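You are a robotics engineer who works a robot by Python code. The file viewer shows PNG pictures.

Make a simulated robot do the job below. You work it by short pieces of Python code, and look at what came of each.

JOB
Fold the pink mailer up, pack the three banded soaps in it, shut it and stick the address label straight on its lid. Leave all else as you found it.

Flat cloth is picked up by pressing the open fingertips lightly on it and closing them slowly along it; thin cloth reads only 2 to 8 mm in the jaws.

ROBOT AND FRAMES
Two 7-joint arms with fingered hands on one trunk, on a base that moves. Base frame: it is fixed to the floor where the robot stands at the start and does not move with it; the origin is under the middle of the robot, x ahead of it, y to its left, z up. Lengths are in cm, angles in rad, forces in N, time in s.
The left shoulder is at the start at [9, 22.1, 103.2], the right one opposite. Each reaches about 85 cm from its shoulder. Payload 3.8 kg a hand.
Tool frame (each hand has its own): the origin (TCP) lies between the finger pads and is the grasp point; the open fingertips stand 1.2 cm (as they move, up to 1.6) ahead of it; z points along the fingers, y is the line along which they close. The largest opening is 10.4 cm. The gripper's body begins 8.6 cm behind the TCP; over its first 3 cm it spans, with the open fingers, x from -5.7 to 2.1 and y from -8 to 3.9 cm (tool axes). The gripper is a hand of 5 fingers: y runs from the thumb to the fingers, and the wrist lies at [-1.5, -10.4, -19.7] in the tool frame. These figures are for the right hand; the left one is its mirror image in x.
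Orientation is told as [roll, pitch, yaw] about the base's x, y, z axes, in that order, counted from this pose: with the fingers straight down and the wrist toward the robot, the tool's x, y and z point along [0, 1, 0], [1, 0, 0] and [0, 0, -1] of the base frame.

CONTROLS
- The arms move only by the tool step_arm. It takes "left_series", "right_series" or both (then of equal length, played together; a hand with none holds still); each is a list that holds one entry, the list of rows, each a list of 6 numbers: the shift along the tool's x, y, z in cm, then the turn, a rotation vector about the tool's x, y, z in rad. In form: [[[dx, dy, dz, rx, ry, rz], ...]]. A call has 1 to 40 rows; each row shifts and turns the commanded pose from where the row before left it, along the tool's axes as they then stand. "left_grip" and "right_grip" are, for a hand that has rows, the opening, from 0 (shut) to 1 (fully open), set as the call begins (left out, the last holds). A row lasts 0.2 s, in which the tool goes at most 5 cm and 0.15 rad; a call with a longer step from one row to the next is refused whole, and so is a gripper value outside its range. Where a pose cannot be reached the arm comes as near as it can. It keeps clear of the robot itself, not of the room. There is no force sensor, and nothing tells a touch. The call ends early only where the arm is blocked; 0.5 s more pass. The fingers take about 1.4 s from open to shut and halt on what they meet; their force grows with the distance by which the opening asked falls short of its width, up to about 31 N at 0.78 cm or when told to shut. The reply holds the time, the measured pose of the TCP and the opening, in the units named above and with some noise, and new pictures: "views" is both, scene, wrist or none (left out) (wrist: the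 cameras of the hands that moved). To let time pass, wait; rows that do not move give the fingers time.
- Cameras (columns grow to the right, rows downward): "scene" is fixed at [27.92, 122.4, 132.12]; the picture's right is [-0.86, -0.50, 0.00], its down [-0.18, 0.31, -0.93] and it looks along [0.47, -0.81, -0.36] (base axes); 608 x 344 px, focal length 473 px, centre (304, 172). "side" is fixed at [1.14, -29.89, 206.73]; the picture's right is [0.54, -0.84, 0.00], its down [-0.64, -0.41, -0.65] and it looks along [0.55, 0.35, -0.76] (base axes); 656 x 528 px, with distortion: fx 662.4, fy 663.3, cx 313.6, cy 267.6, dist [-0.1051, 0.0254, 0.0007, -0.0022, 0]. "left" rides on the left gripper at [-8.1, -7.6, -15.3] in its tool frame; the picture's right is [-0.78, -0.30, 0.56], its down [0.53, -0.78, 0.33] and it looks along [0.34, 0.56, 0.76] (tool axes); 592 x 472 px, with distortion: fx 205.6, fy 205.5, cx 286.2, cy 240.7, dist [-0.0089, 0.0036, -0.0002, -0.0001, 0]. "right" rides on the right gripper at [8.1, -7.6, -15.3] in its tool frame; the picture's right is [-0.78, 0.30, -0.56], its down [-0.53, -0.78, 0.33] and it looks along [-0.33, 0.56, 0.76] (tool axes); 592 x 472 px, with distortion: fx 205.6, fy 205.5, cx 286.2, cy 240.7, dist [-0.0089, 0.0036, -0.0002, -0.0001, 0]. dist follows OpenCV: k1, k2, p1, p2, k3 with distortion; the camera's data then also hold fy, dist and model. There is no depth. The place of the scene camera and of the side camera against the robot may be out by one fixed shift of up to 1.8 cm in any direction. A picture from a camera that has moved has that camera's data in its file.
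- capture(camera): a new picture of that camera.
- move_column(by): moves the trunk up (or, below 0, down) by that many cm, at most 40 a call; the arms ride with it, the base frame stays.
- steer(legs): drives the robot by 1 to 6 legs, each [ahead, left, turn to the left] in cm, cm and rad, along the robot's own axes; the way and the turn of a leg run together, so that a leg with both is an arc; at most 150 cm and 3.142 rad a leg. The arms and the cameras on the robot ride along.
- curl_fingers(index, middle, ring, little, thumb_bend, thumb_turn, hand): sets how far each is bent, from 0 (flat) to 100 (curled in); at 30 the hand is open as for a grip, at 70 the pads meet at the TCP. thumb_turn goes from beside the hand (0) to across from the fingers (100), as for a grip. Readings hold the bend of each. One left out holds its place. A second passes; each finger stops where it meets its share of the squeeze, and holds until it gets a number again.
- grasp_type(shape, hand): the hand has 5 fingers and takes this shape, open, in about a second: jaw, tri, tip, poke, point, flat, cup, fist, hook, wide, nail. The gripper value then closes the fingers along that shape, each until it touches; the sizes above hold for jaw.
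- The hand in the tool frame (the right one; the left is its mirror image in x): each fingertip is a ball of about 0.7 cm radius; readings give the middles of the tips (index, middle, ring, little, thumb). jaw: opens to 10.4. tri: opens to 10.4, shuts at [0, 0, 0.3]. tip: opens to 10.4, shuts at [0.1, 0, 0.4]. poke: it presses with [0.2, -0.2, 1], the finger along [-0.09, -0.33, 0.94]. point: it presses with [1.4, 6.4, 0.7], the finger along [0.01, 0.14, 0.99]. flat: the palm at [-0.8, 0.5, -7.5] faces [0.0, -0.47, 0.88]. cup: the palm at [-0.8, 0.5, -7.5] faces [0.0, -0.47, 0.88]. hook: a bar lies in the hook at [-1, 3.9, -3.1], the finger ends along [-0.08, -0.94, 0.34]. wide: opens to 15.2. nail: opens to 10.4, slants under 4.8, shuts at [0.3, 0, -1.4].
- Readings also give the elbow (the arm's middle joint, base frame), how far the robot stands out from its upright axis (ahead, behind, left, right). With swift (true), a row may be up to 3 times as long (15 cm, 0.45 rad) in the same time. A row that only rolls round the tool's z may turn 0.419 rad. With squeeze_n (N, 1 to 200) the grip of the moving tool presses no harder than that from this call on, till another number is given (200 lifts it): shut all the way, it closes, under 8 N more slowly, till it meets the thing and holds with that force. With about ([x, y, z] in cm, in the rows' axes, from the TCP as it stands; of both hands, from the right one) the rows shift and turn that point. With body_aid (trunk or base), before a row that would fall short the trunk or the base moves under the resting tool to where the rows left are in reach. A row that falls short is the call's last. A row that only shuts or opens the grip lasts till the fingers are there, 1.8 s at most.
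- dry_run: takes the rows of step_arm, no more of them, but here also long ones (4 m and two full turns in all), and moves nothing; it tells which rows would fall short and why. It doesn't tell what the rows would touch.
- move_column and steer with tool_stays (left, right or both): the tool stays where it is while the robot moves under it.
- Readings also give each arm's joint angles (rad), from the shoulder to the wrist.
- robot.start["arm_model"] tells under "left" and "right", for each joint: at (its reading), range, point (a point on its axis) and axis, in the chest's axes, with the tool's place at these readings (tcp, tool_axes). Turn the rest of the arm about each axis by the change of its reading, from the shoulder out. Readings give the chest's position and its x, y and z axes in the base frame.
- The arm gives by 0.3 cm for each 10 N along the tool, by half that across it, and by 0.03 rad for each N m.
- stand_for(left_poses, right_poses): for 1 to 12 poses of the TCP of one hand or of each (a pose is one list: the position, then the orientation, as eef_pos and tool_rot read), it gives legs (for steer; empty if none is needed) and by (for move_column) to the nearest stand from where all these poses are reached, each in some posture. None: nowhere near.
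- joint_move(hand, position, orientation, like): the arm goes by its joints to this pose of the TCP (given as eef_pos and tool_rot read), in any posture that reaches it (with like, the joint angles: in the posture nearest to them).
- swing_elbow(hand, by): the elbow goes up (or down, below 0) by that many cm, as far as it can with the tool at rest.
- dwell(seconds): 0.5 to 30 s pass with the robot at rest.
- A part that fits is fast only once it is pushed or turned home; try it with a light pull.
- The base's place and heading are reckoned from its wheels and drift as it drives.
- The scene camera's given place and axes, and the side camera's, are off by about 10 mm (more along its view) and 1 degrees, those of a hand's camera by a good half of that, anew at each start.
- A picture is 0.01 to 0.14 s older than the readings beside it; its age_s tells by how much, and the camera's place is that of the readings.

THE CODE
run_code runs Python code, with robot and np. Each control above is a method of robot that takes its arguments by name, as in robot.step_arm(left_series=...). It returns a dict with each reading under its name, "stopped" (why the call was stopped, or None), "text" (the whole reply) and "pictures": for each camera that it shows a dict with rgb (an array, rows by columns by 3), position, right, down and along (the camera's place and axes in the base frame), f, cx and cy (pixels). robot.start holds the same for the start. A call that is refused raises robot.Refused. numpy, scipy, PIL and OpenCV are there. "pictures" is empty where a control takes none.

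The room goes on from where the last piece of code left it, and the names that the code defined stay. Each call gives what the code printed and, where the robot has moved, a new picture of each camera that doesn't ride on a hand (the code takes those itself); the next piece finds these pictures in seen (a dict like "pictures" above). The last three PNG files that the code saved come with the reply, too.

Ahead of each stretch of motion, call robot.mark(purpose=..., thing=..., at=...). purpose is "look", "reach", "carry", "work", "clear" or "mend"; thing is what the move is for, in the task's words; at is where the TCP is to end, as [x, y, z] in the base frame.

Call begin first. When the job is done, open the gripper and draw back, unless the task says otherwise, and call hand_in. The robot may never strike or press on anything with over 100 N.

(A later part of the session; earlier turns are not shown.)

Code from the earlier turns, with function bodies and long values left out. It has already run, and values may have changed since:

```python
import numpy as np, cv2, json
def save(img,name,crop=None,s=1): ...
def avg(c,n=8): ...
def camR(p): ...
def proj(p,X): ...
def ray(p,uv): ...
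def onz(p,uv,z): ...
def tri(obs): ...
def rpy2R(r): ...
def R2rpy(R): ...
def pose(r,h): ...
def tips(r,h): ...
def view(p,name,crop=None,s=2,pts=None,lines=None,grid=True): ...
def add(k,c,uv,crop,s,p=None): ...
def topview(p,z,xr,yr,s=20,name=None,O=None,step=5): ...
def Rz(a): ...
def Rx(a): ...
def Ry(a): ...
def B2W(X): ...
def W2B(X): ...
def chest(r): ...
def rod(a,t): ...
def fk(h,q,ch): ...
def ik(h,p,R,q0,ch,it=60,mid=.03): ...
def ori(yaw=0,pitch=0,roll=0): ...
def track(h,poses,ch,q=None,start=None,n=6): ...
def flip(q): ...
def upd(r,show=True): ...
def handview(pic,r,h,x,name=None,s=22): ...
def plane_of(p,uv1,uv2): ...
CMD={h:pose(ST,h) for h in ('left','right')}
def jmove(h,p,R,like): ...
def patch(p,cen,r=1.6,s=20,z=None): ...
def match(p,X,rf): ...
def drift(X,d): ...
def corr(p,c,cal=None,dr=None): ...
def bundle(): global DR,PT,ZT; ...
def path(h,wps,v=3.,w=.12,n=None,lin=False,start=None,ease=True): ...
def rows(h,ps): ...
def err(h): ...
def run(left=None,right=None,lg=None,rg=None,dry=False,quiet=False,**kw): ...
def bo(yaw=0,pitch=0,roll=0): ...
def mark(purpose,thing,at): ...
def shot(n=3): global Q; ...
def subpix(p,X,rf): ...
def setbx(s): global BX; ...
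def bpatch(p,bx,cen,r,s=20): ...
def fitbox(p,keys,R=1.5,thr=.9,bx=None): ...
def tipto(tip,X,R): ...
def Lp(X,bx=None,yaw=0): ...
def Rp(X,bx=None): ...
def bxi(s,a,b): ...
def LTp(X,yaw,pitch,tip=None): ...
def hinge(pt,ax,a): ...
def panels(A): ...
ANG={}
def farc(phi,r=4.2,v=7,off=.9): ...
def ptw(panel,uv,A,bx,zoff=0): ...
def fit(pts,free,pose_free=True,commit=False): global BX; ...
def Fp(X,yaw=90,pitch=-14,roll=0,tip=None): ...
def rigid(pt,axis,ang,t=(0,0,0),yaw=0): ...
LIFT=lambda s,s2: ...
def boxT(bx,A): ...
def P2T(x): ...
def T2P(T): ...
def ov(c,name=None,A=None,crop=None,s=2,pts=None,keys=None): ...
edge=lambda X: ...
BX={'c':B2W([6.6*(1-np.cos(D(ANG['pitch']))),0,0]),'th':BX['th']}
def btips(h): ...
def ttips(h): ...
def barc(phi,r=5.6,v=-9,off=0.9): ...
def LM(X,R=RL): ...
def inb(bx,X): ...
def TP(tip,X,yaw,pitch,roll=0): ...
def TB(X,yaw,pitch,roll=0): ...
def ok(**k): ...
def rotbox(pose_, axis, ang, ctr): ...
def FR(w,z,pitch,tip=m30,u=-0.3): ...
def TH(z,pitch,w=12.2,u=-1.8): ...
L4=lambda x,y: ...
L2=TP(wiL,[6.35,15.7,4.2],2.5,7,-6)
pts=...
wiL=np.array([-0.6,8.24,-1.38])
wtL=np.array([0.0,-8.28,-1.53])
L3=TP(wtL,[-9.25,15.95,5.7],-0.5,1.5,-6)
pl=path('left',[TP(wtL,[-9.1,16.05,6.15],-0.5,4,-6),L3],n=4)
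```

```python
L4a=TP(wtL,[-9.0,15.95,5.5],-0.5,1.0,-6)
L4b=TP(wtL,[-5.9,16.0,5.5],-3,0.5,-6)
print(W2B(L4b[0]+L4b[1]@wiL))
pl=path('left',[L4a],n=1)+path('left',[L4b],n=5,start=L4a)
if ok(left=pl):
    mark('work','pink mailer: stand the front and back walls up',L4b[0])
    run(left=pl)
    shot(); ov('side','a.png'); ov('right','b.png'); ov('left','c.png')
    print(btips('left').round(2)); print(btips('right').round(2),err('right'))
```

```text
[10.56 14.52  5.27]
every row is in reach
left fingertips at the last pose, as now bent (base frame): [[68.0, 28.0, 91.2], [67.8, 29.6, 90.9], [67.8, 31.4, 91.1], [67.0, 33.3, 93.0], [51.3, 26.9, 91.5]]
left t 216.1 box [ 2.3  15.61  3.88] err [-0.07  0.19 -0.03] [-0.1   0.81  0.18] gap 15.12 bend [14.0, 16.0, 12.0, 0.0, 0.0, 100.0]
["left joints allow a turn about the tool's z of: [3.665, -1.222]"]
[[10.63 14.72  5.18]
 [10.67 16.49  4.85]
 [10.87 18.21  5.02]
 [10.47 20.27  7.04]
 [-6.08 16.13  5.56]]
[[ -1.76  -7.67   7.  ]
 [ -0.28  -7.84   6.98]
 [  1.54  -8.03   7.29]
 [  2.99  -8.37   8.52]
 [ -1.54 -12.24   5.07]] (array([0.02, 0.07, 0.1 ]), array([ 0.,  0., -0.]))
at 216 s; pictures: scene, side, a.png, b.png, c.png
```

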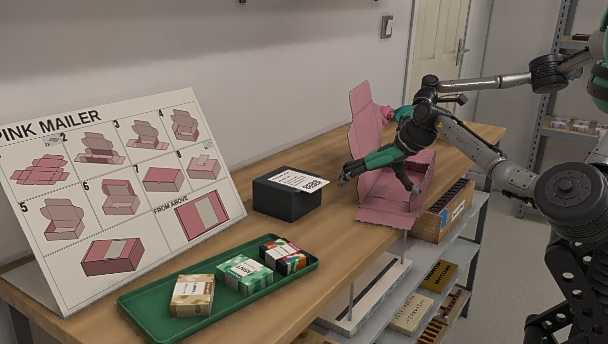

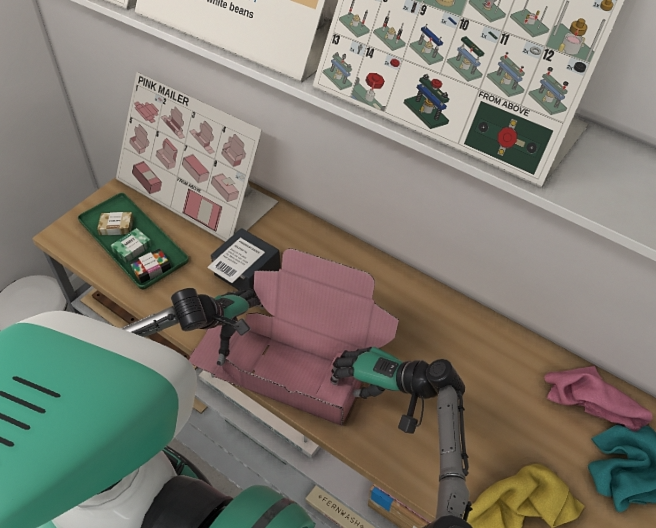

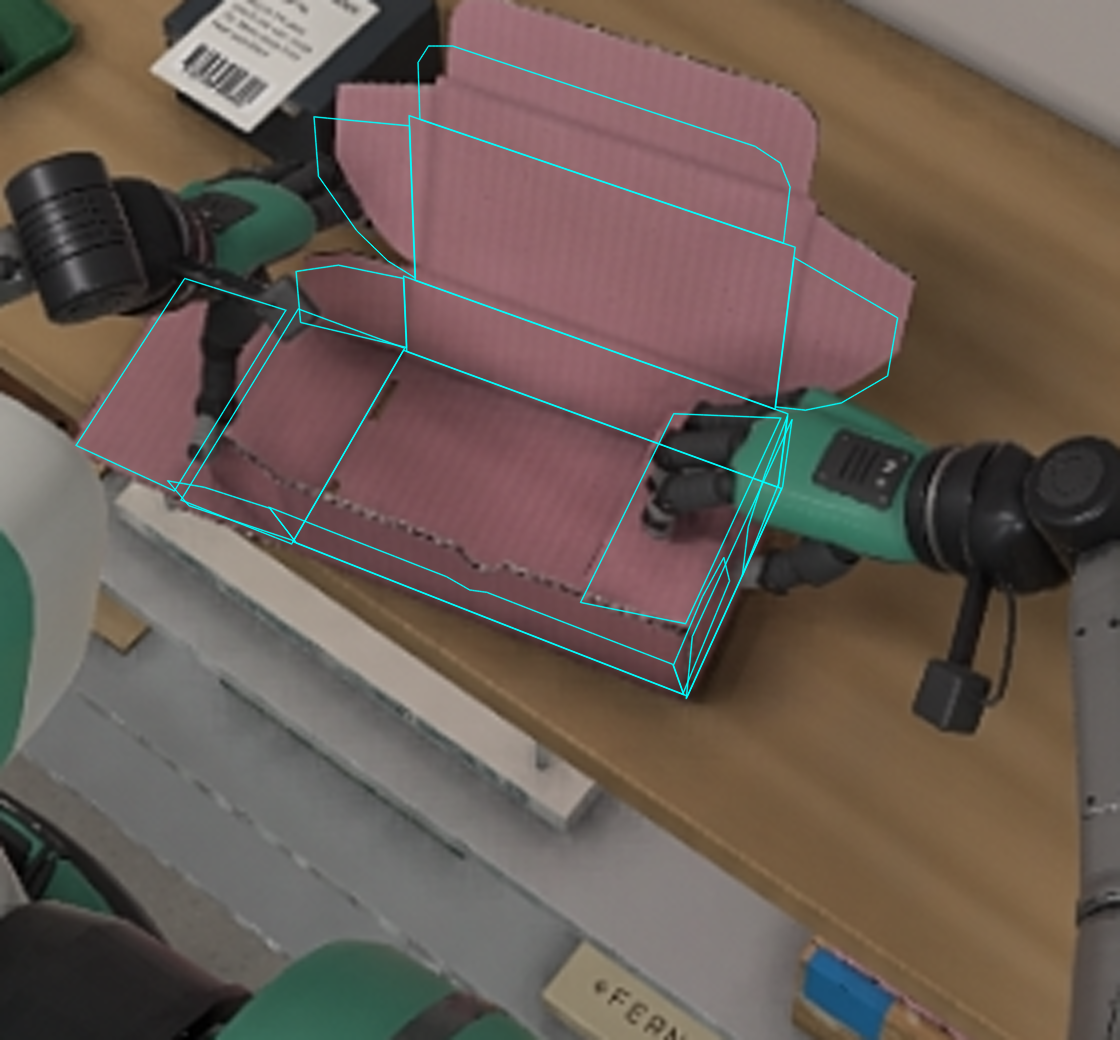

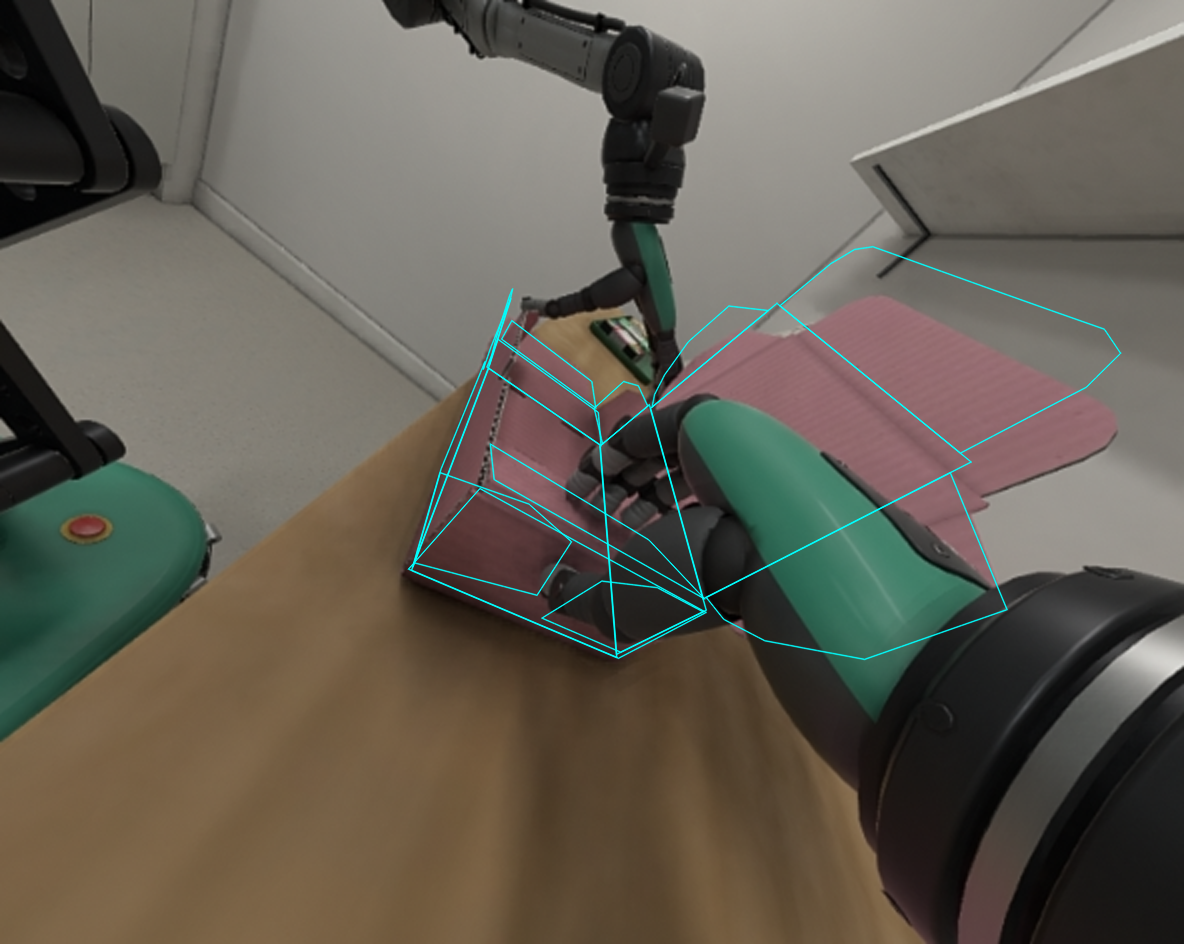

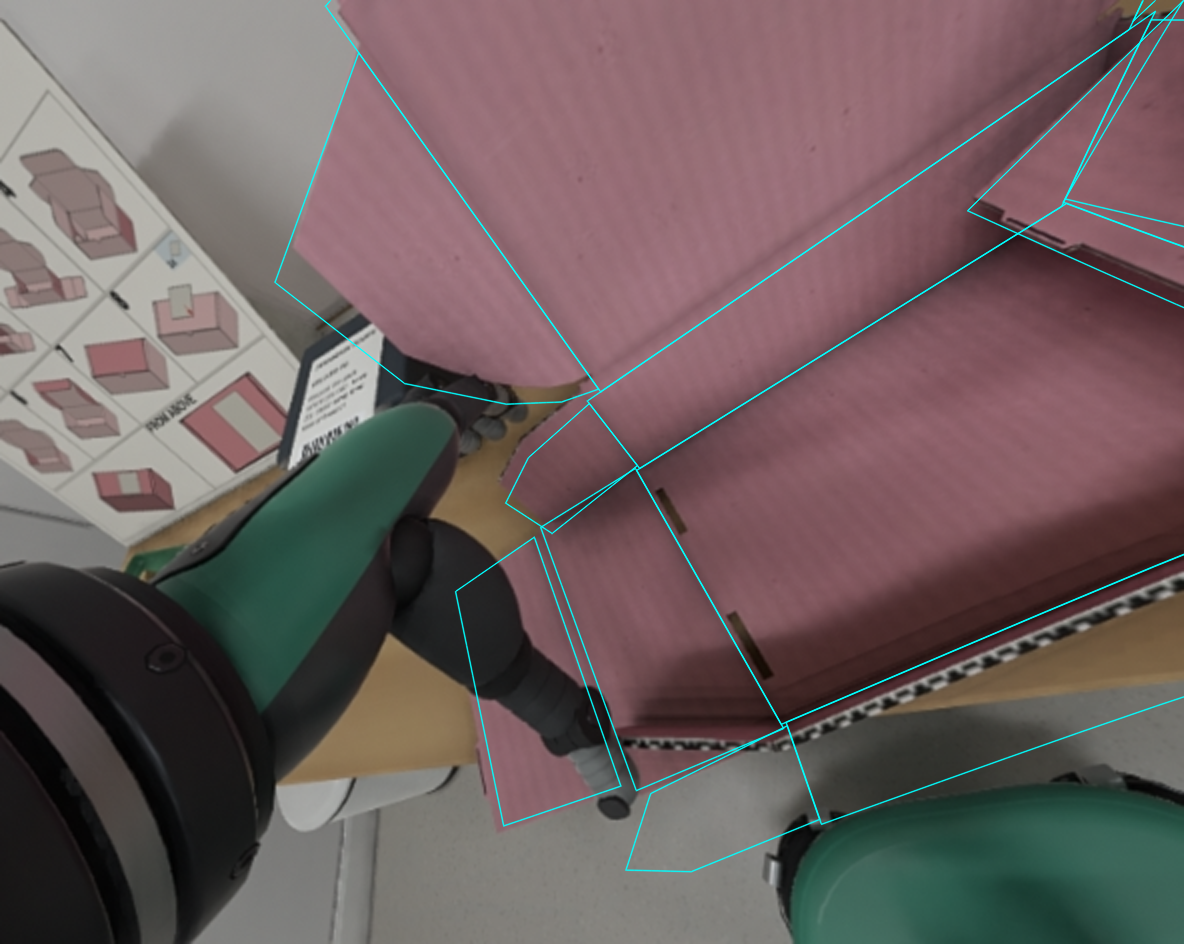

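```python
L5=TP(wtL,[-5.9,16.0,5.5],-4,-3,-12)
print(W2B(L5[0]+L5[1]@wiL), W2B(L5[0]+L5[1]@np.array([-0.6,4.45,0.45])))
pl=path('left',[L5],n=2)
if ok(left=pl):
    mark('work','pink mailer: stand the front and back walls up',L5[0])
    run(left=pl)
    r=upd(robot.curl_fingers(index=40,hand='left')); print(r['left_bend'],r['time'])
    shot(); ov('side','a.png'); ov('right','b.png'); ov('left','c.png')
    print(btips('left').round(2),err('left')); print(btips('right').round(2),err('right'))
```

```text
[10.52 14.23  6.34] [ 6.81 14.11  4.36]
every row is in reach
left fingertips at the last pose, as now bent (base frame): [[68.0, 27.7, 92.4], [67.9, 29.3, 91.8], [67.8, 31.1, 91.8], [67.0, 33.2, 93.5], [51.3, 26.8, 91.4]]
left t 217.1 box [ 2.36 15.32  4.43] err [-0.08  0.21 -0.01] [ 0.01  0.25 -0.08] gap 15.2 bend [14.0, 16.0, 12.0, 0.0, 0.0, 100.0]
["left joints allow a turn about the tool's z of: [3.665, -1.571]"]
[19.0, 16.0, 12.0, 0.0, 0.0, 100.0] 217.9
[[ 9.94 14.15  5.92]
 [10.68 16.1   5.88]
 [10.92 17.82  5.88]
 [10.44 20.1   7.63]
 [-5.9  16.34  5.37]] (array([-0.06,  0.18,  0.01]), array([ 0.,  0., -0.]))
[[ -1.68  -7.76   6.95]
 [ -0.05  -7.91   6.91]
 [  1.62  -8.11   7.24]
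 [  3.07  -8.46   8.47]
 [ -1.53 -12.2    5.3 ]] (array([0.11, 0.  , 0.05]), array([ 0.,  0., -0.]))
at 218 s; pictures: scene, side, a.png, b.png, c.png
```

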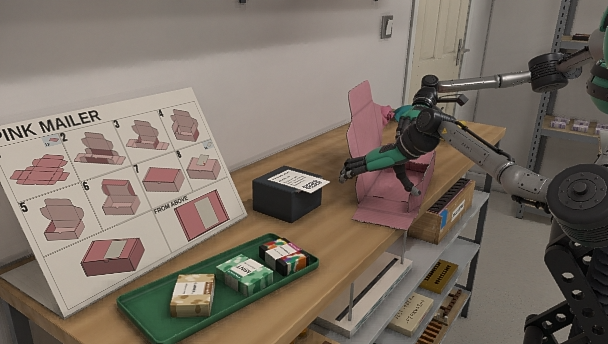

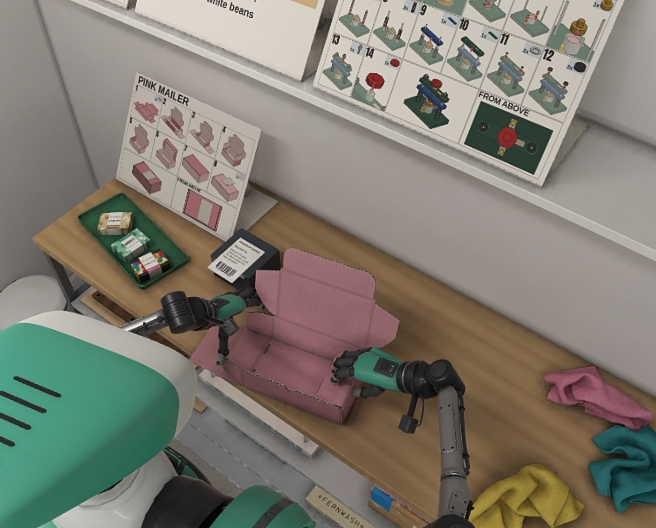

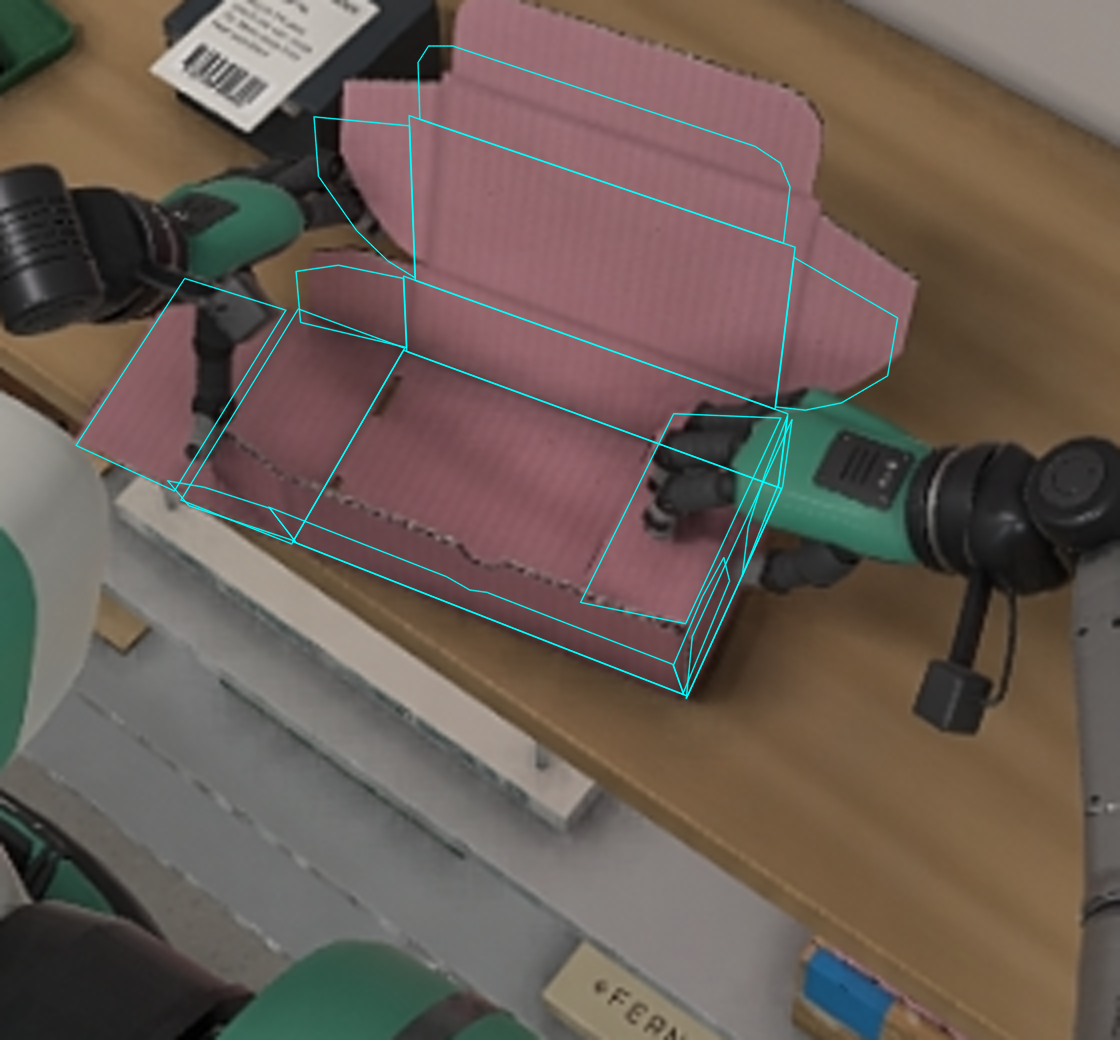

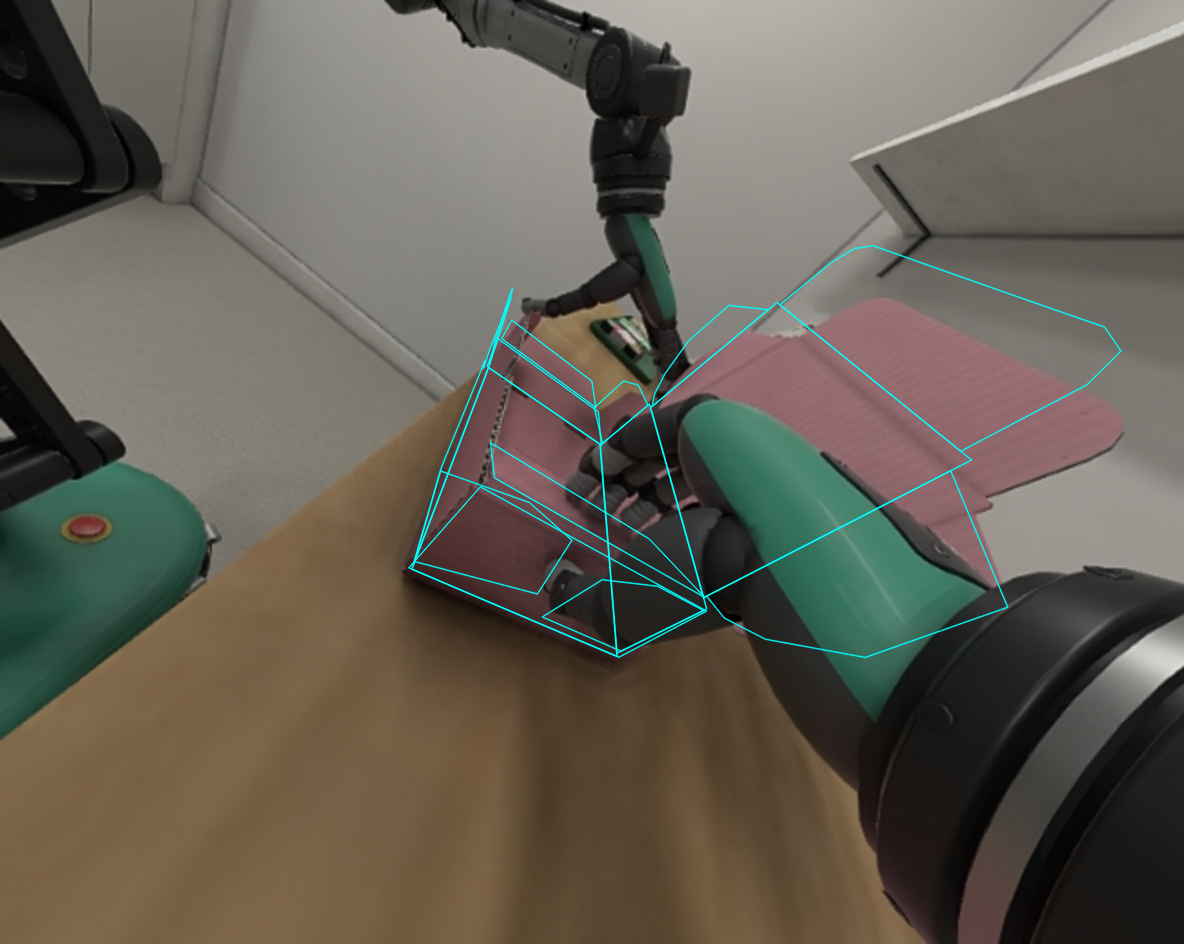

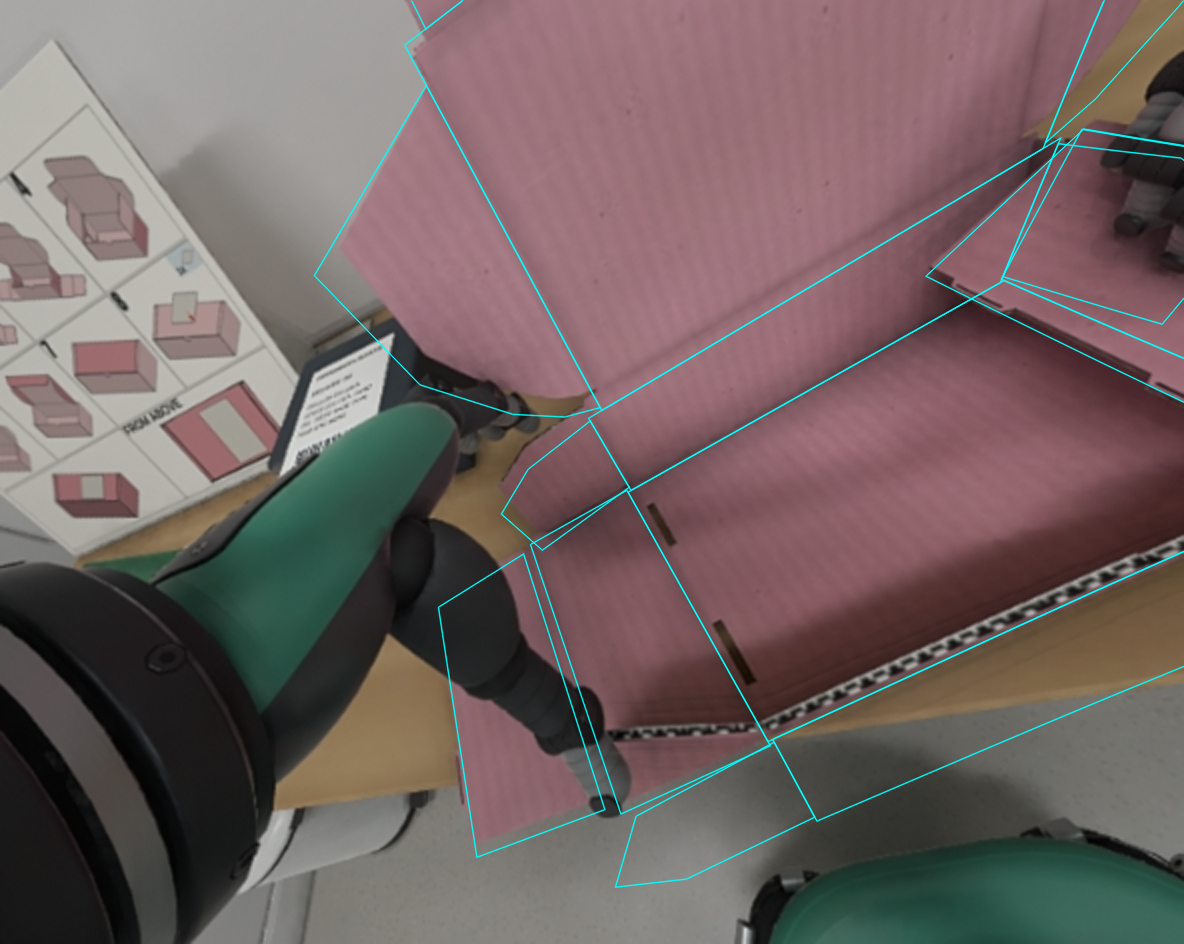

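```python
r=robot.capture(camera='left'); print(r['text'][:900])
view(Q['left'],'a.png',(190,150,330,290),8)
view(Q['side'],'b.png',(200,270,320,390),9)
view(Q['scene'],'c.png',(325,125,445,235),9)
```

```text
taken
at 218 s; pictures: a.png, b.png, c.png
```

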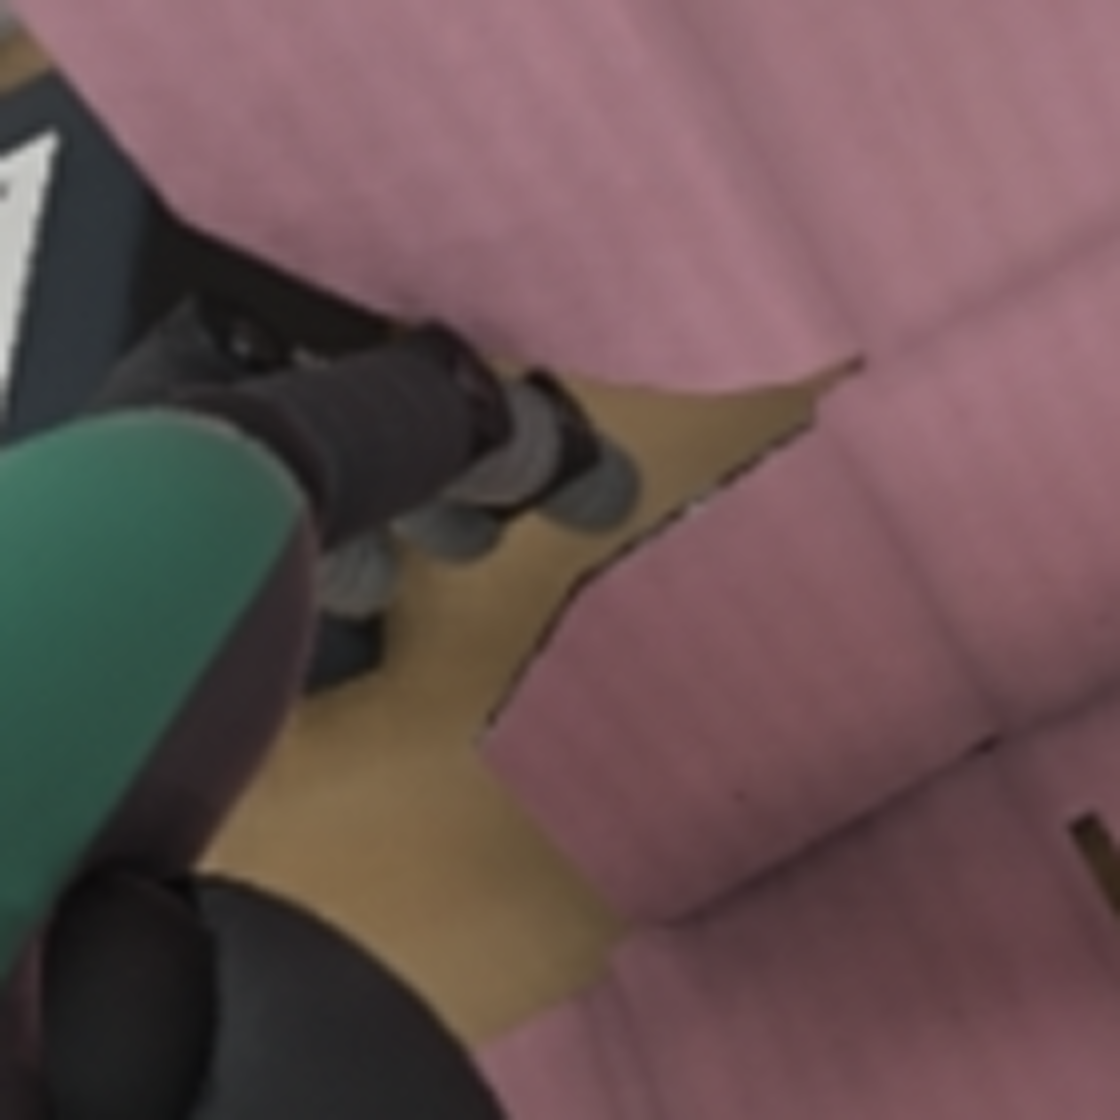

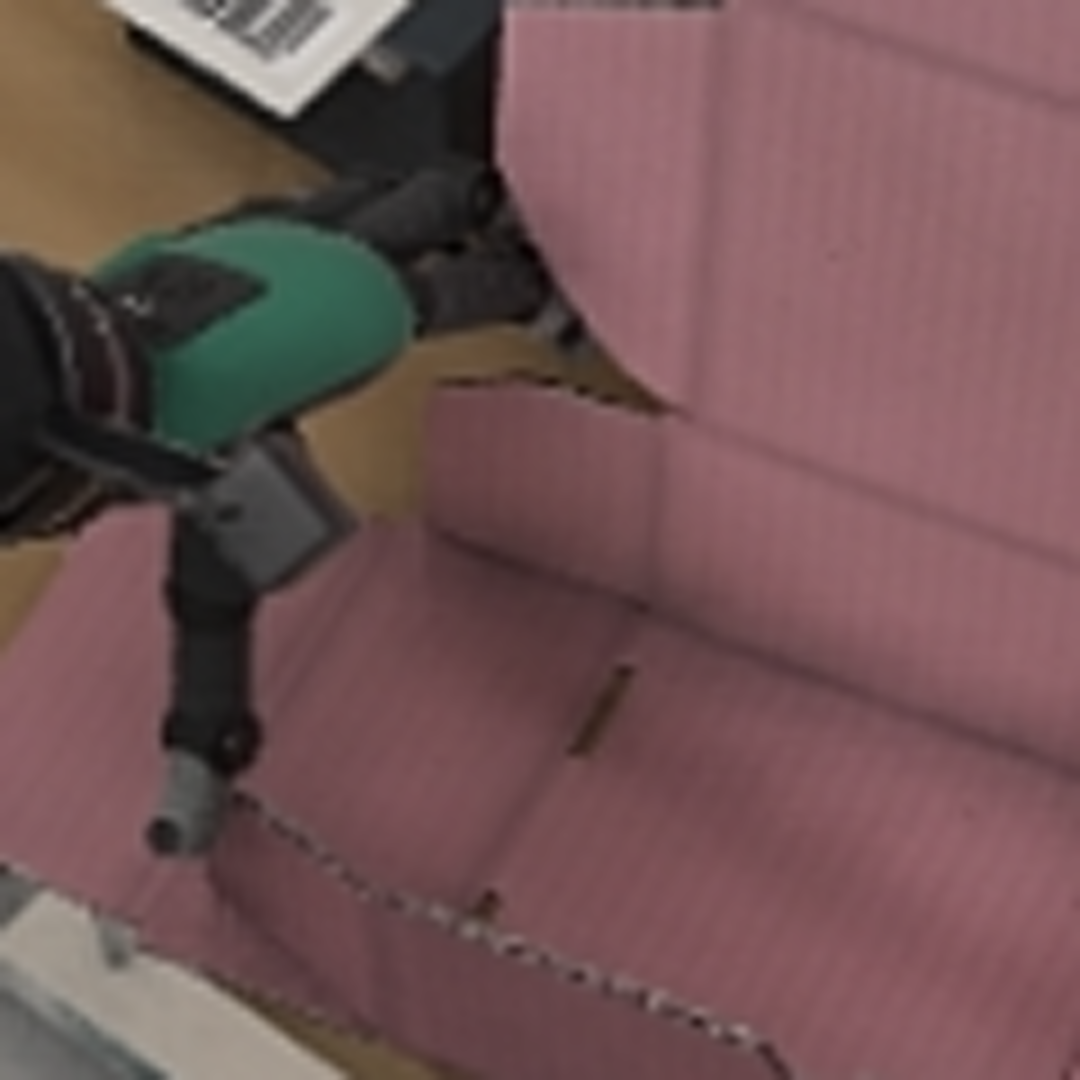

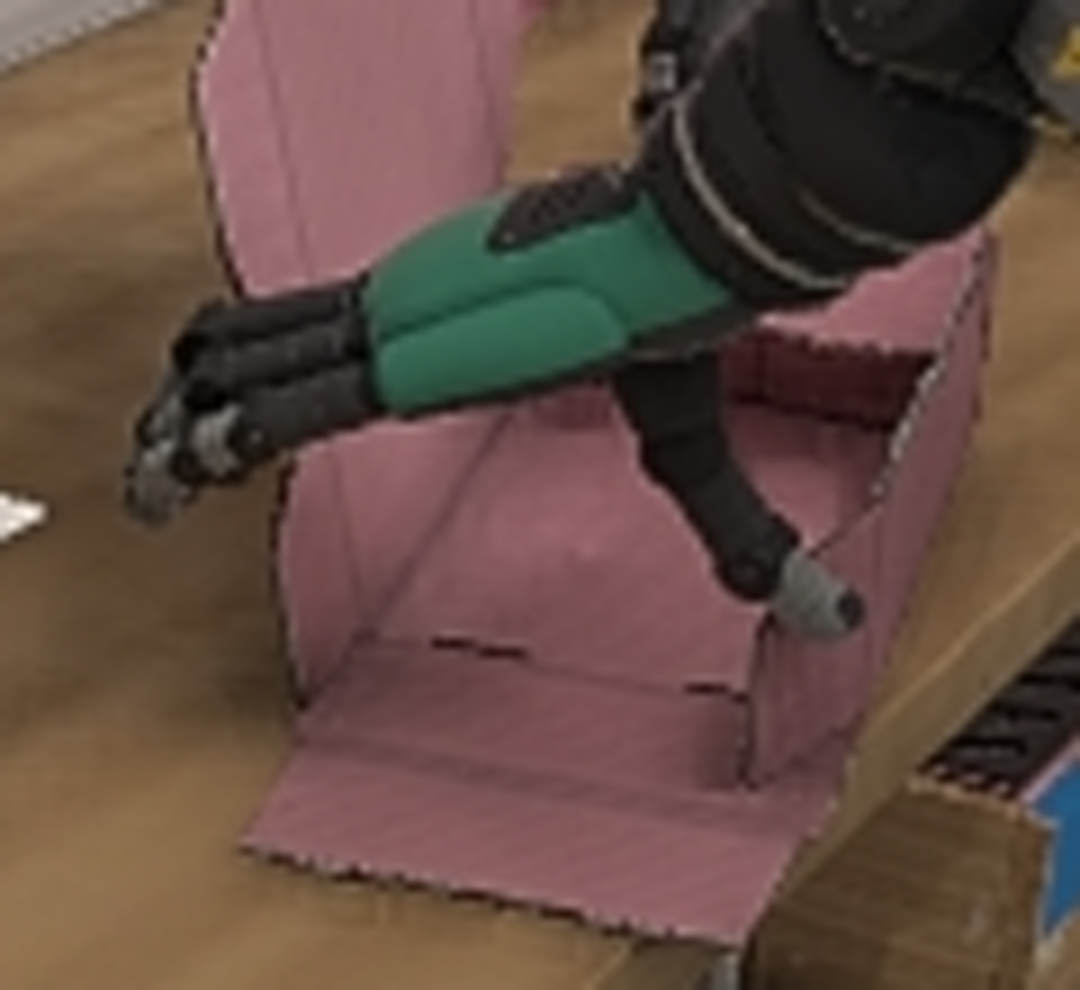

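```python
r=upd(robot.curl_fingers(index=40,thumb_bend=3,hand='left')); print(r['left_bend'],r['time'],r['text'].split('\n')[0])
print([l for l in r['text'].split('\n') if not l.startswith(('time','left_','right_','trunk','robot x','stands','chest'))])
print(btips('left').round(2),err('left'))
shot(); ov('side','a.png'); ov('left','c.png')
```

```text
[40.0, 16.0, 12.0, 0.0, 0.0, 100.0] 219.2 time: 219.2
[]
[[ 7.02 14.26  4.56]
 [10.71 16.08  5.93]
 [10.94 17.8   5.92]
 [10.45 20.08  7.67]
 [-4.73 18.13  4.56]] (array([-0.02,  0.14,  0.04]), array([-0.,  0.,  0.]))
at 219 s; pictures: scene, side, a.png, c.png
```

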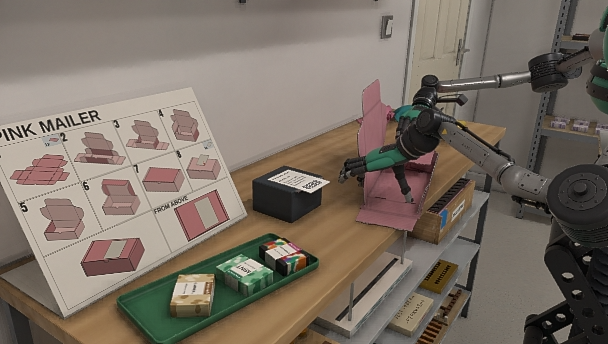

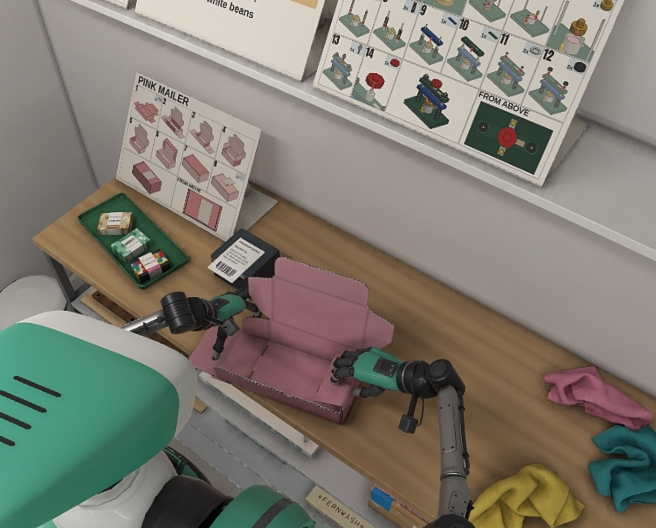

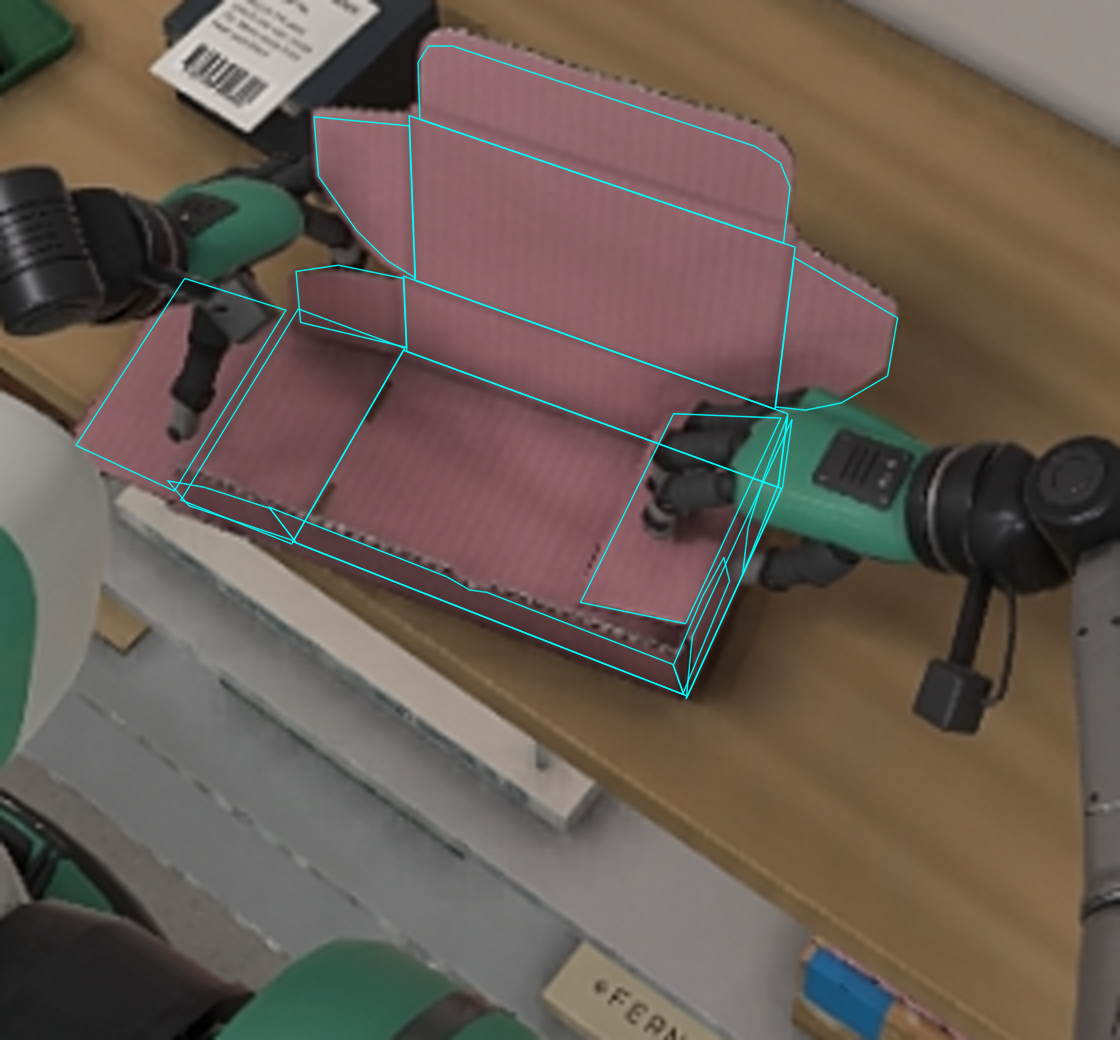

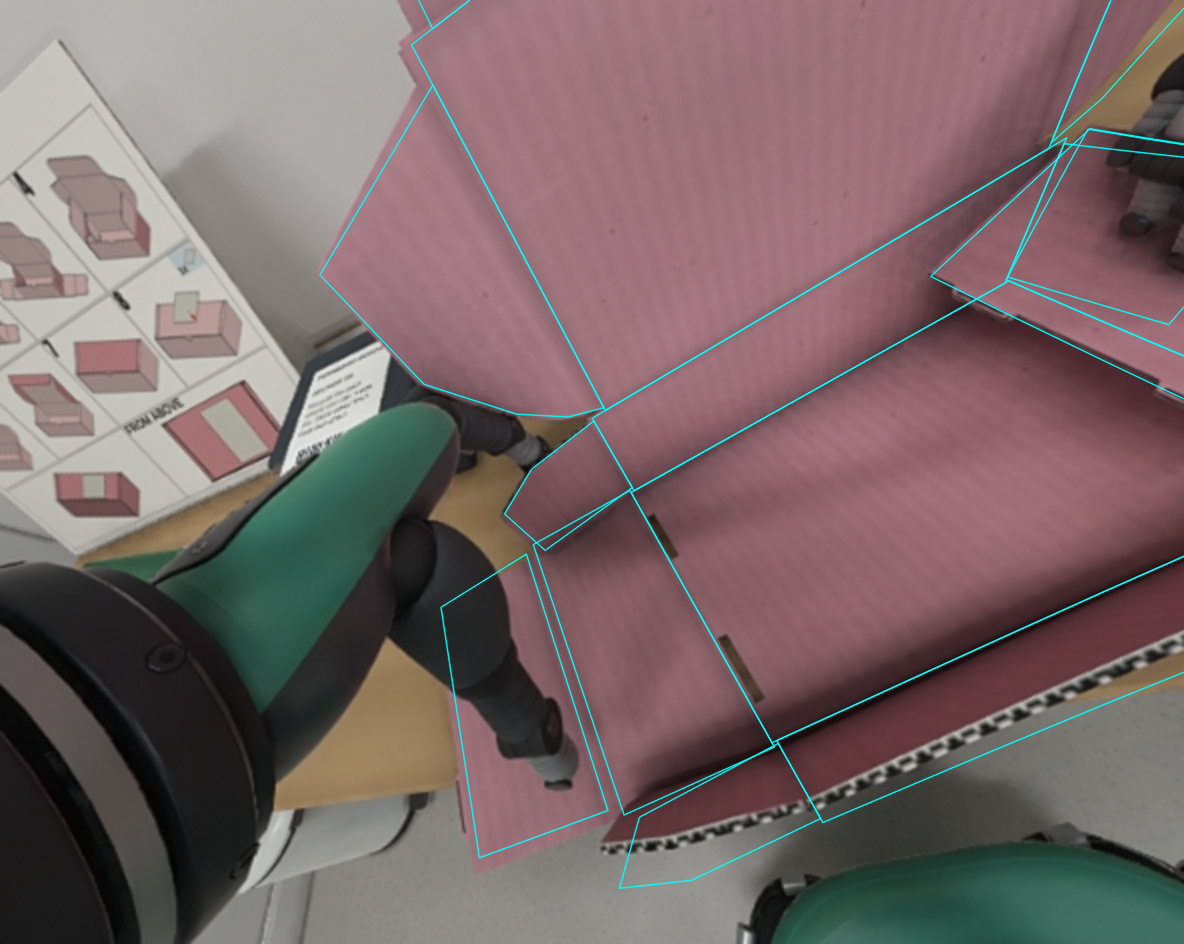

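```python
print(ttips('left').round(2))
pts=[('side','dL',(23.4,15.8),(313,109)),('side','dR',(23.4,-15.8),(897,306)),
('side','floor',(3.5,10.67),(382,402)),('side','floor',(-3.5,10.67),(326,498)),('side','floor',(-6.75,-11.3),(692,699)),
('side','f',(-13.1,-11),(678,652)),('side','iL',(-6.05,24.75),(73,445)),('side','efL',(-11.37,17.2),(176,474)),
('left','floor',(3.5,10.67),(662,536)),('left','floor',(-3.5,10.67),(741,668)),('left','iL',(-6.05,24.75),(477,874)),
('left','dL',(23.4,15.8),(318,275)),('left','efL',(-11.37,17.2),(601,848)),('left','f',(-13.1,11),(812,800)),('left','ebL',(11.37,17.2),(503,515)),('left','iR',(6.05,-24.75),(930,273))]
fit(pts,['f','b','efL','ebL','iR'],commit=True)
print(btips('left').round(2))
view(Q['scene'],'a.png',(325,125,445,235),9); ov('right','b.png'); ov('left','c.png')
print(W2B(ptw('efL',(-11.37,17.2),ANG,BX)),W2B(ptw('efL',(-12.75,14.7),ANG,BX)),W2B(ptw('ebL',(12.75,14.7),ANG,BX)))
```

```text
[[-0.61  4.67  0.3 ]
 [ 1.16  8.29 -1.29]
 [ 2.86  8.4  -1.64]
 [ 4.68  7.85 -3.85]
 [ 2.25 -7.3  -0.95]]
[59.5  11.98 85.96] 9.22 {'f': np.float64(81.4), 'b': np.float64(83.1), 'efL': np.float64(4.4), 'ebL': np.float64(7.1), 'iR': np.float64(111.9)} res mm [0.9 0.7 1.3 2.2 2.7 0.6 3.5 5.8 1.  1.2 2.1 0.2 1.1 0.6 0.9 0.6]
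[[ 7.36 14.1   4.56]
 [11.07 15.87  5.93]
 [11.32 17.59  5.92]
 [10.85 19.88  7.67]
 [-4.34 18.09  4.56]]
[-6.85 17.18  4.94] [-7.24 14.69  6.27] [ 6.89 14.67  6.31]
at 219 s; pictures: a.png, b.png, c.png
```

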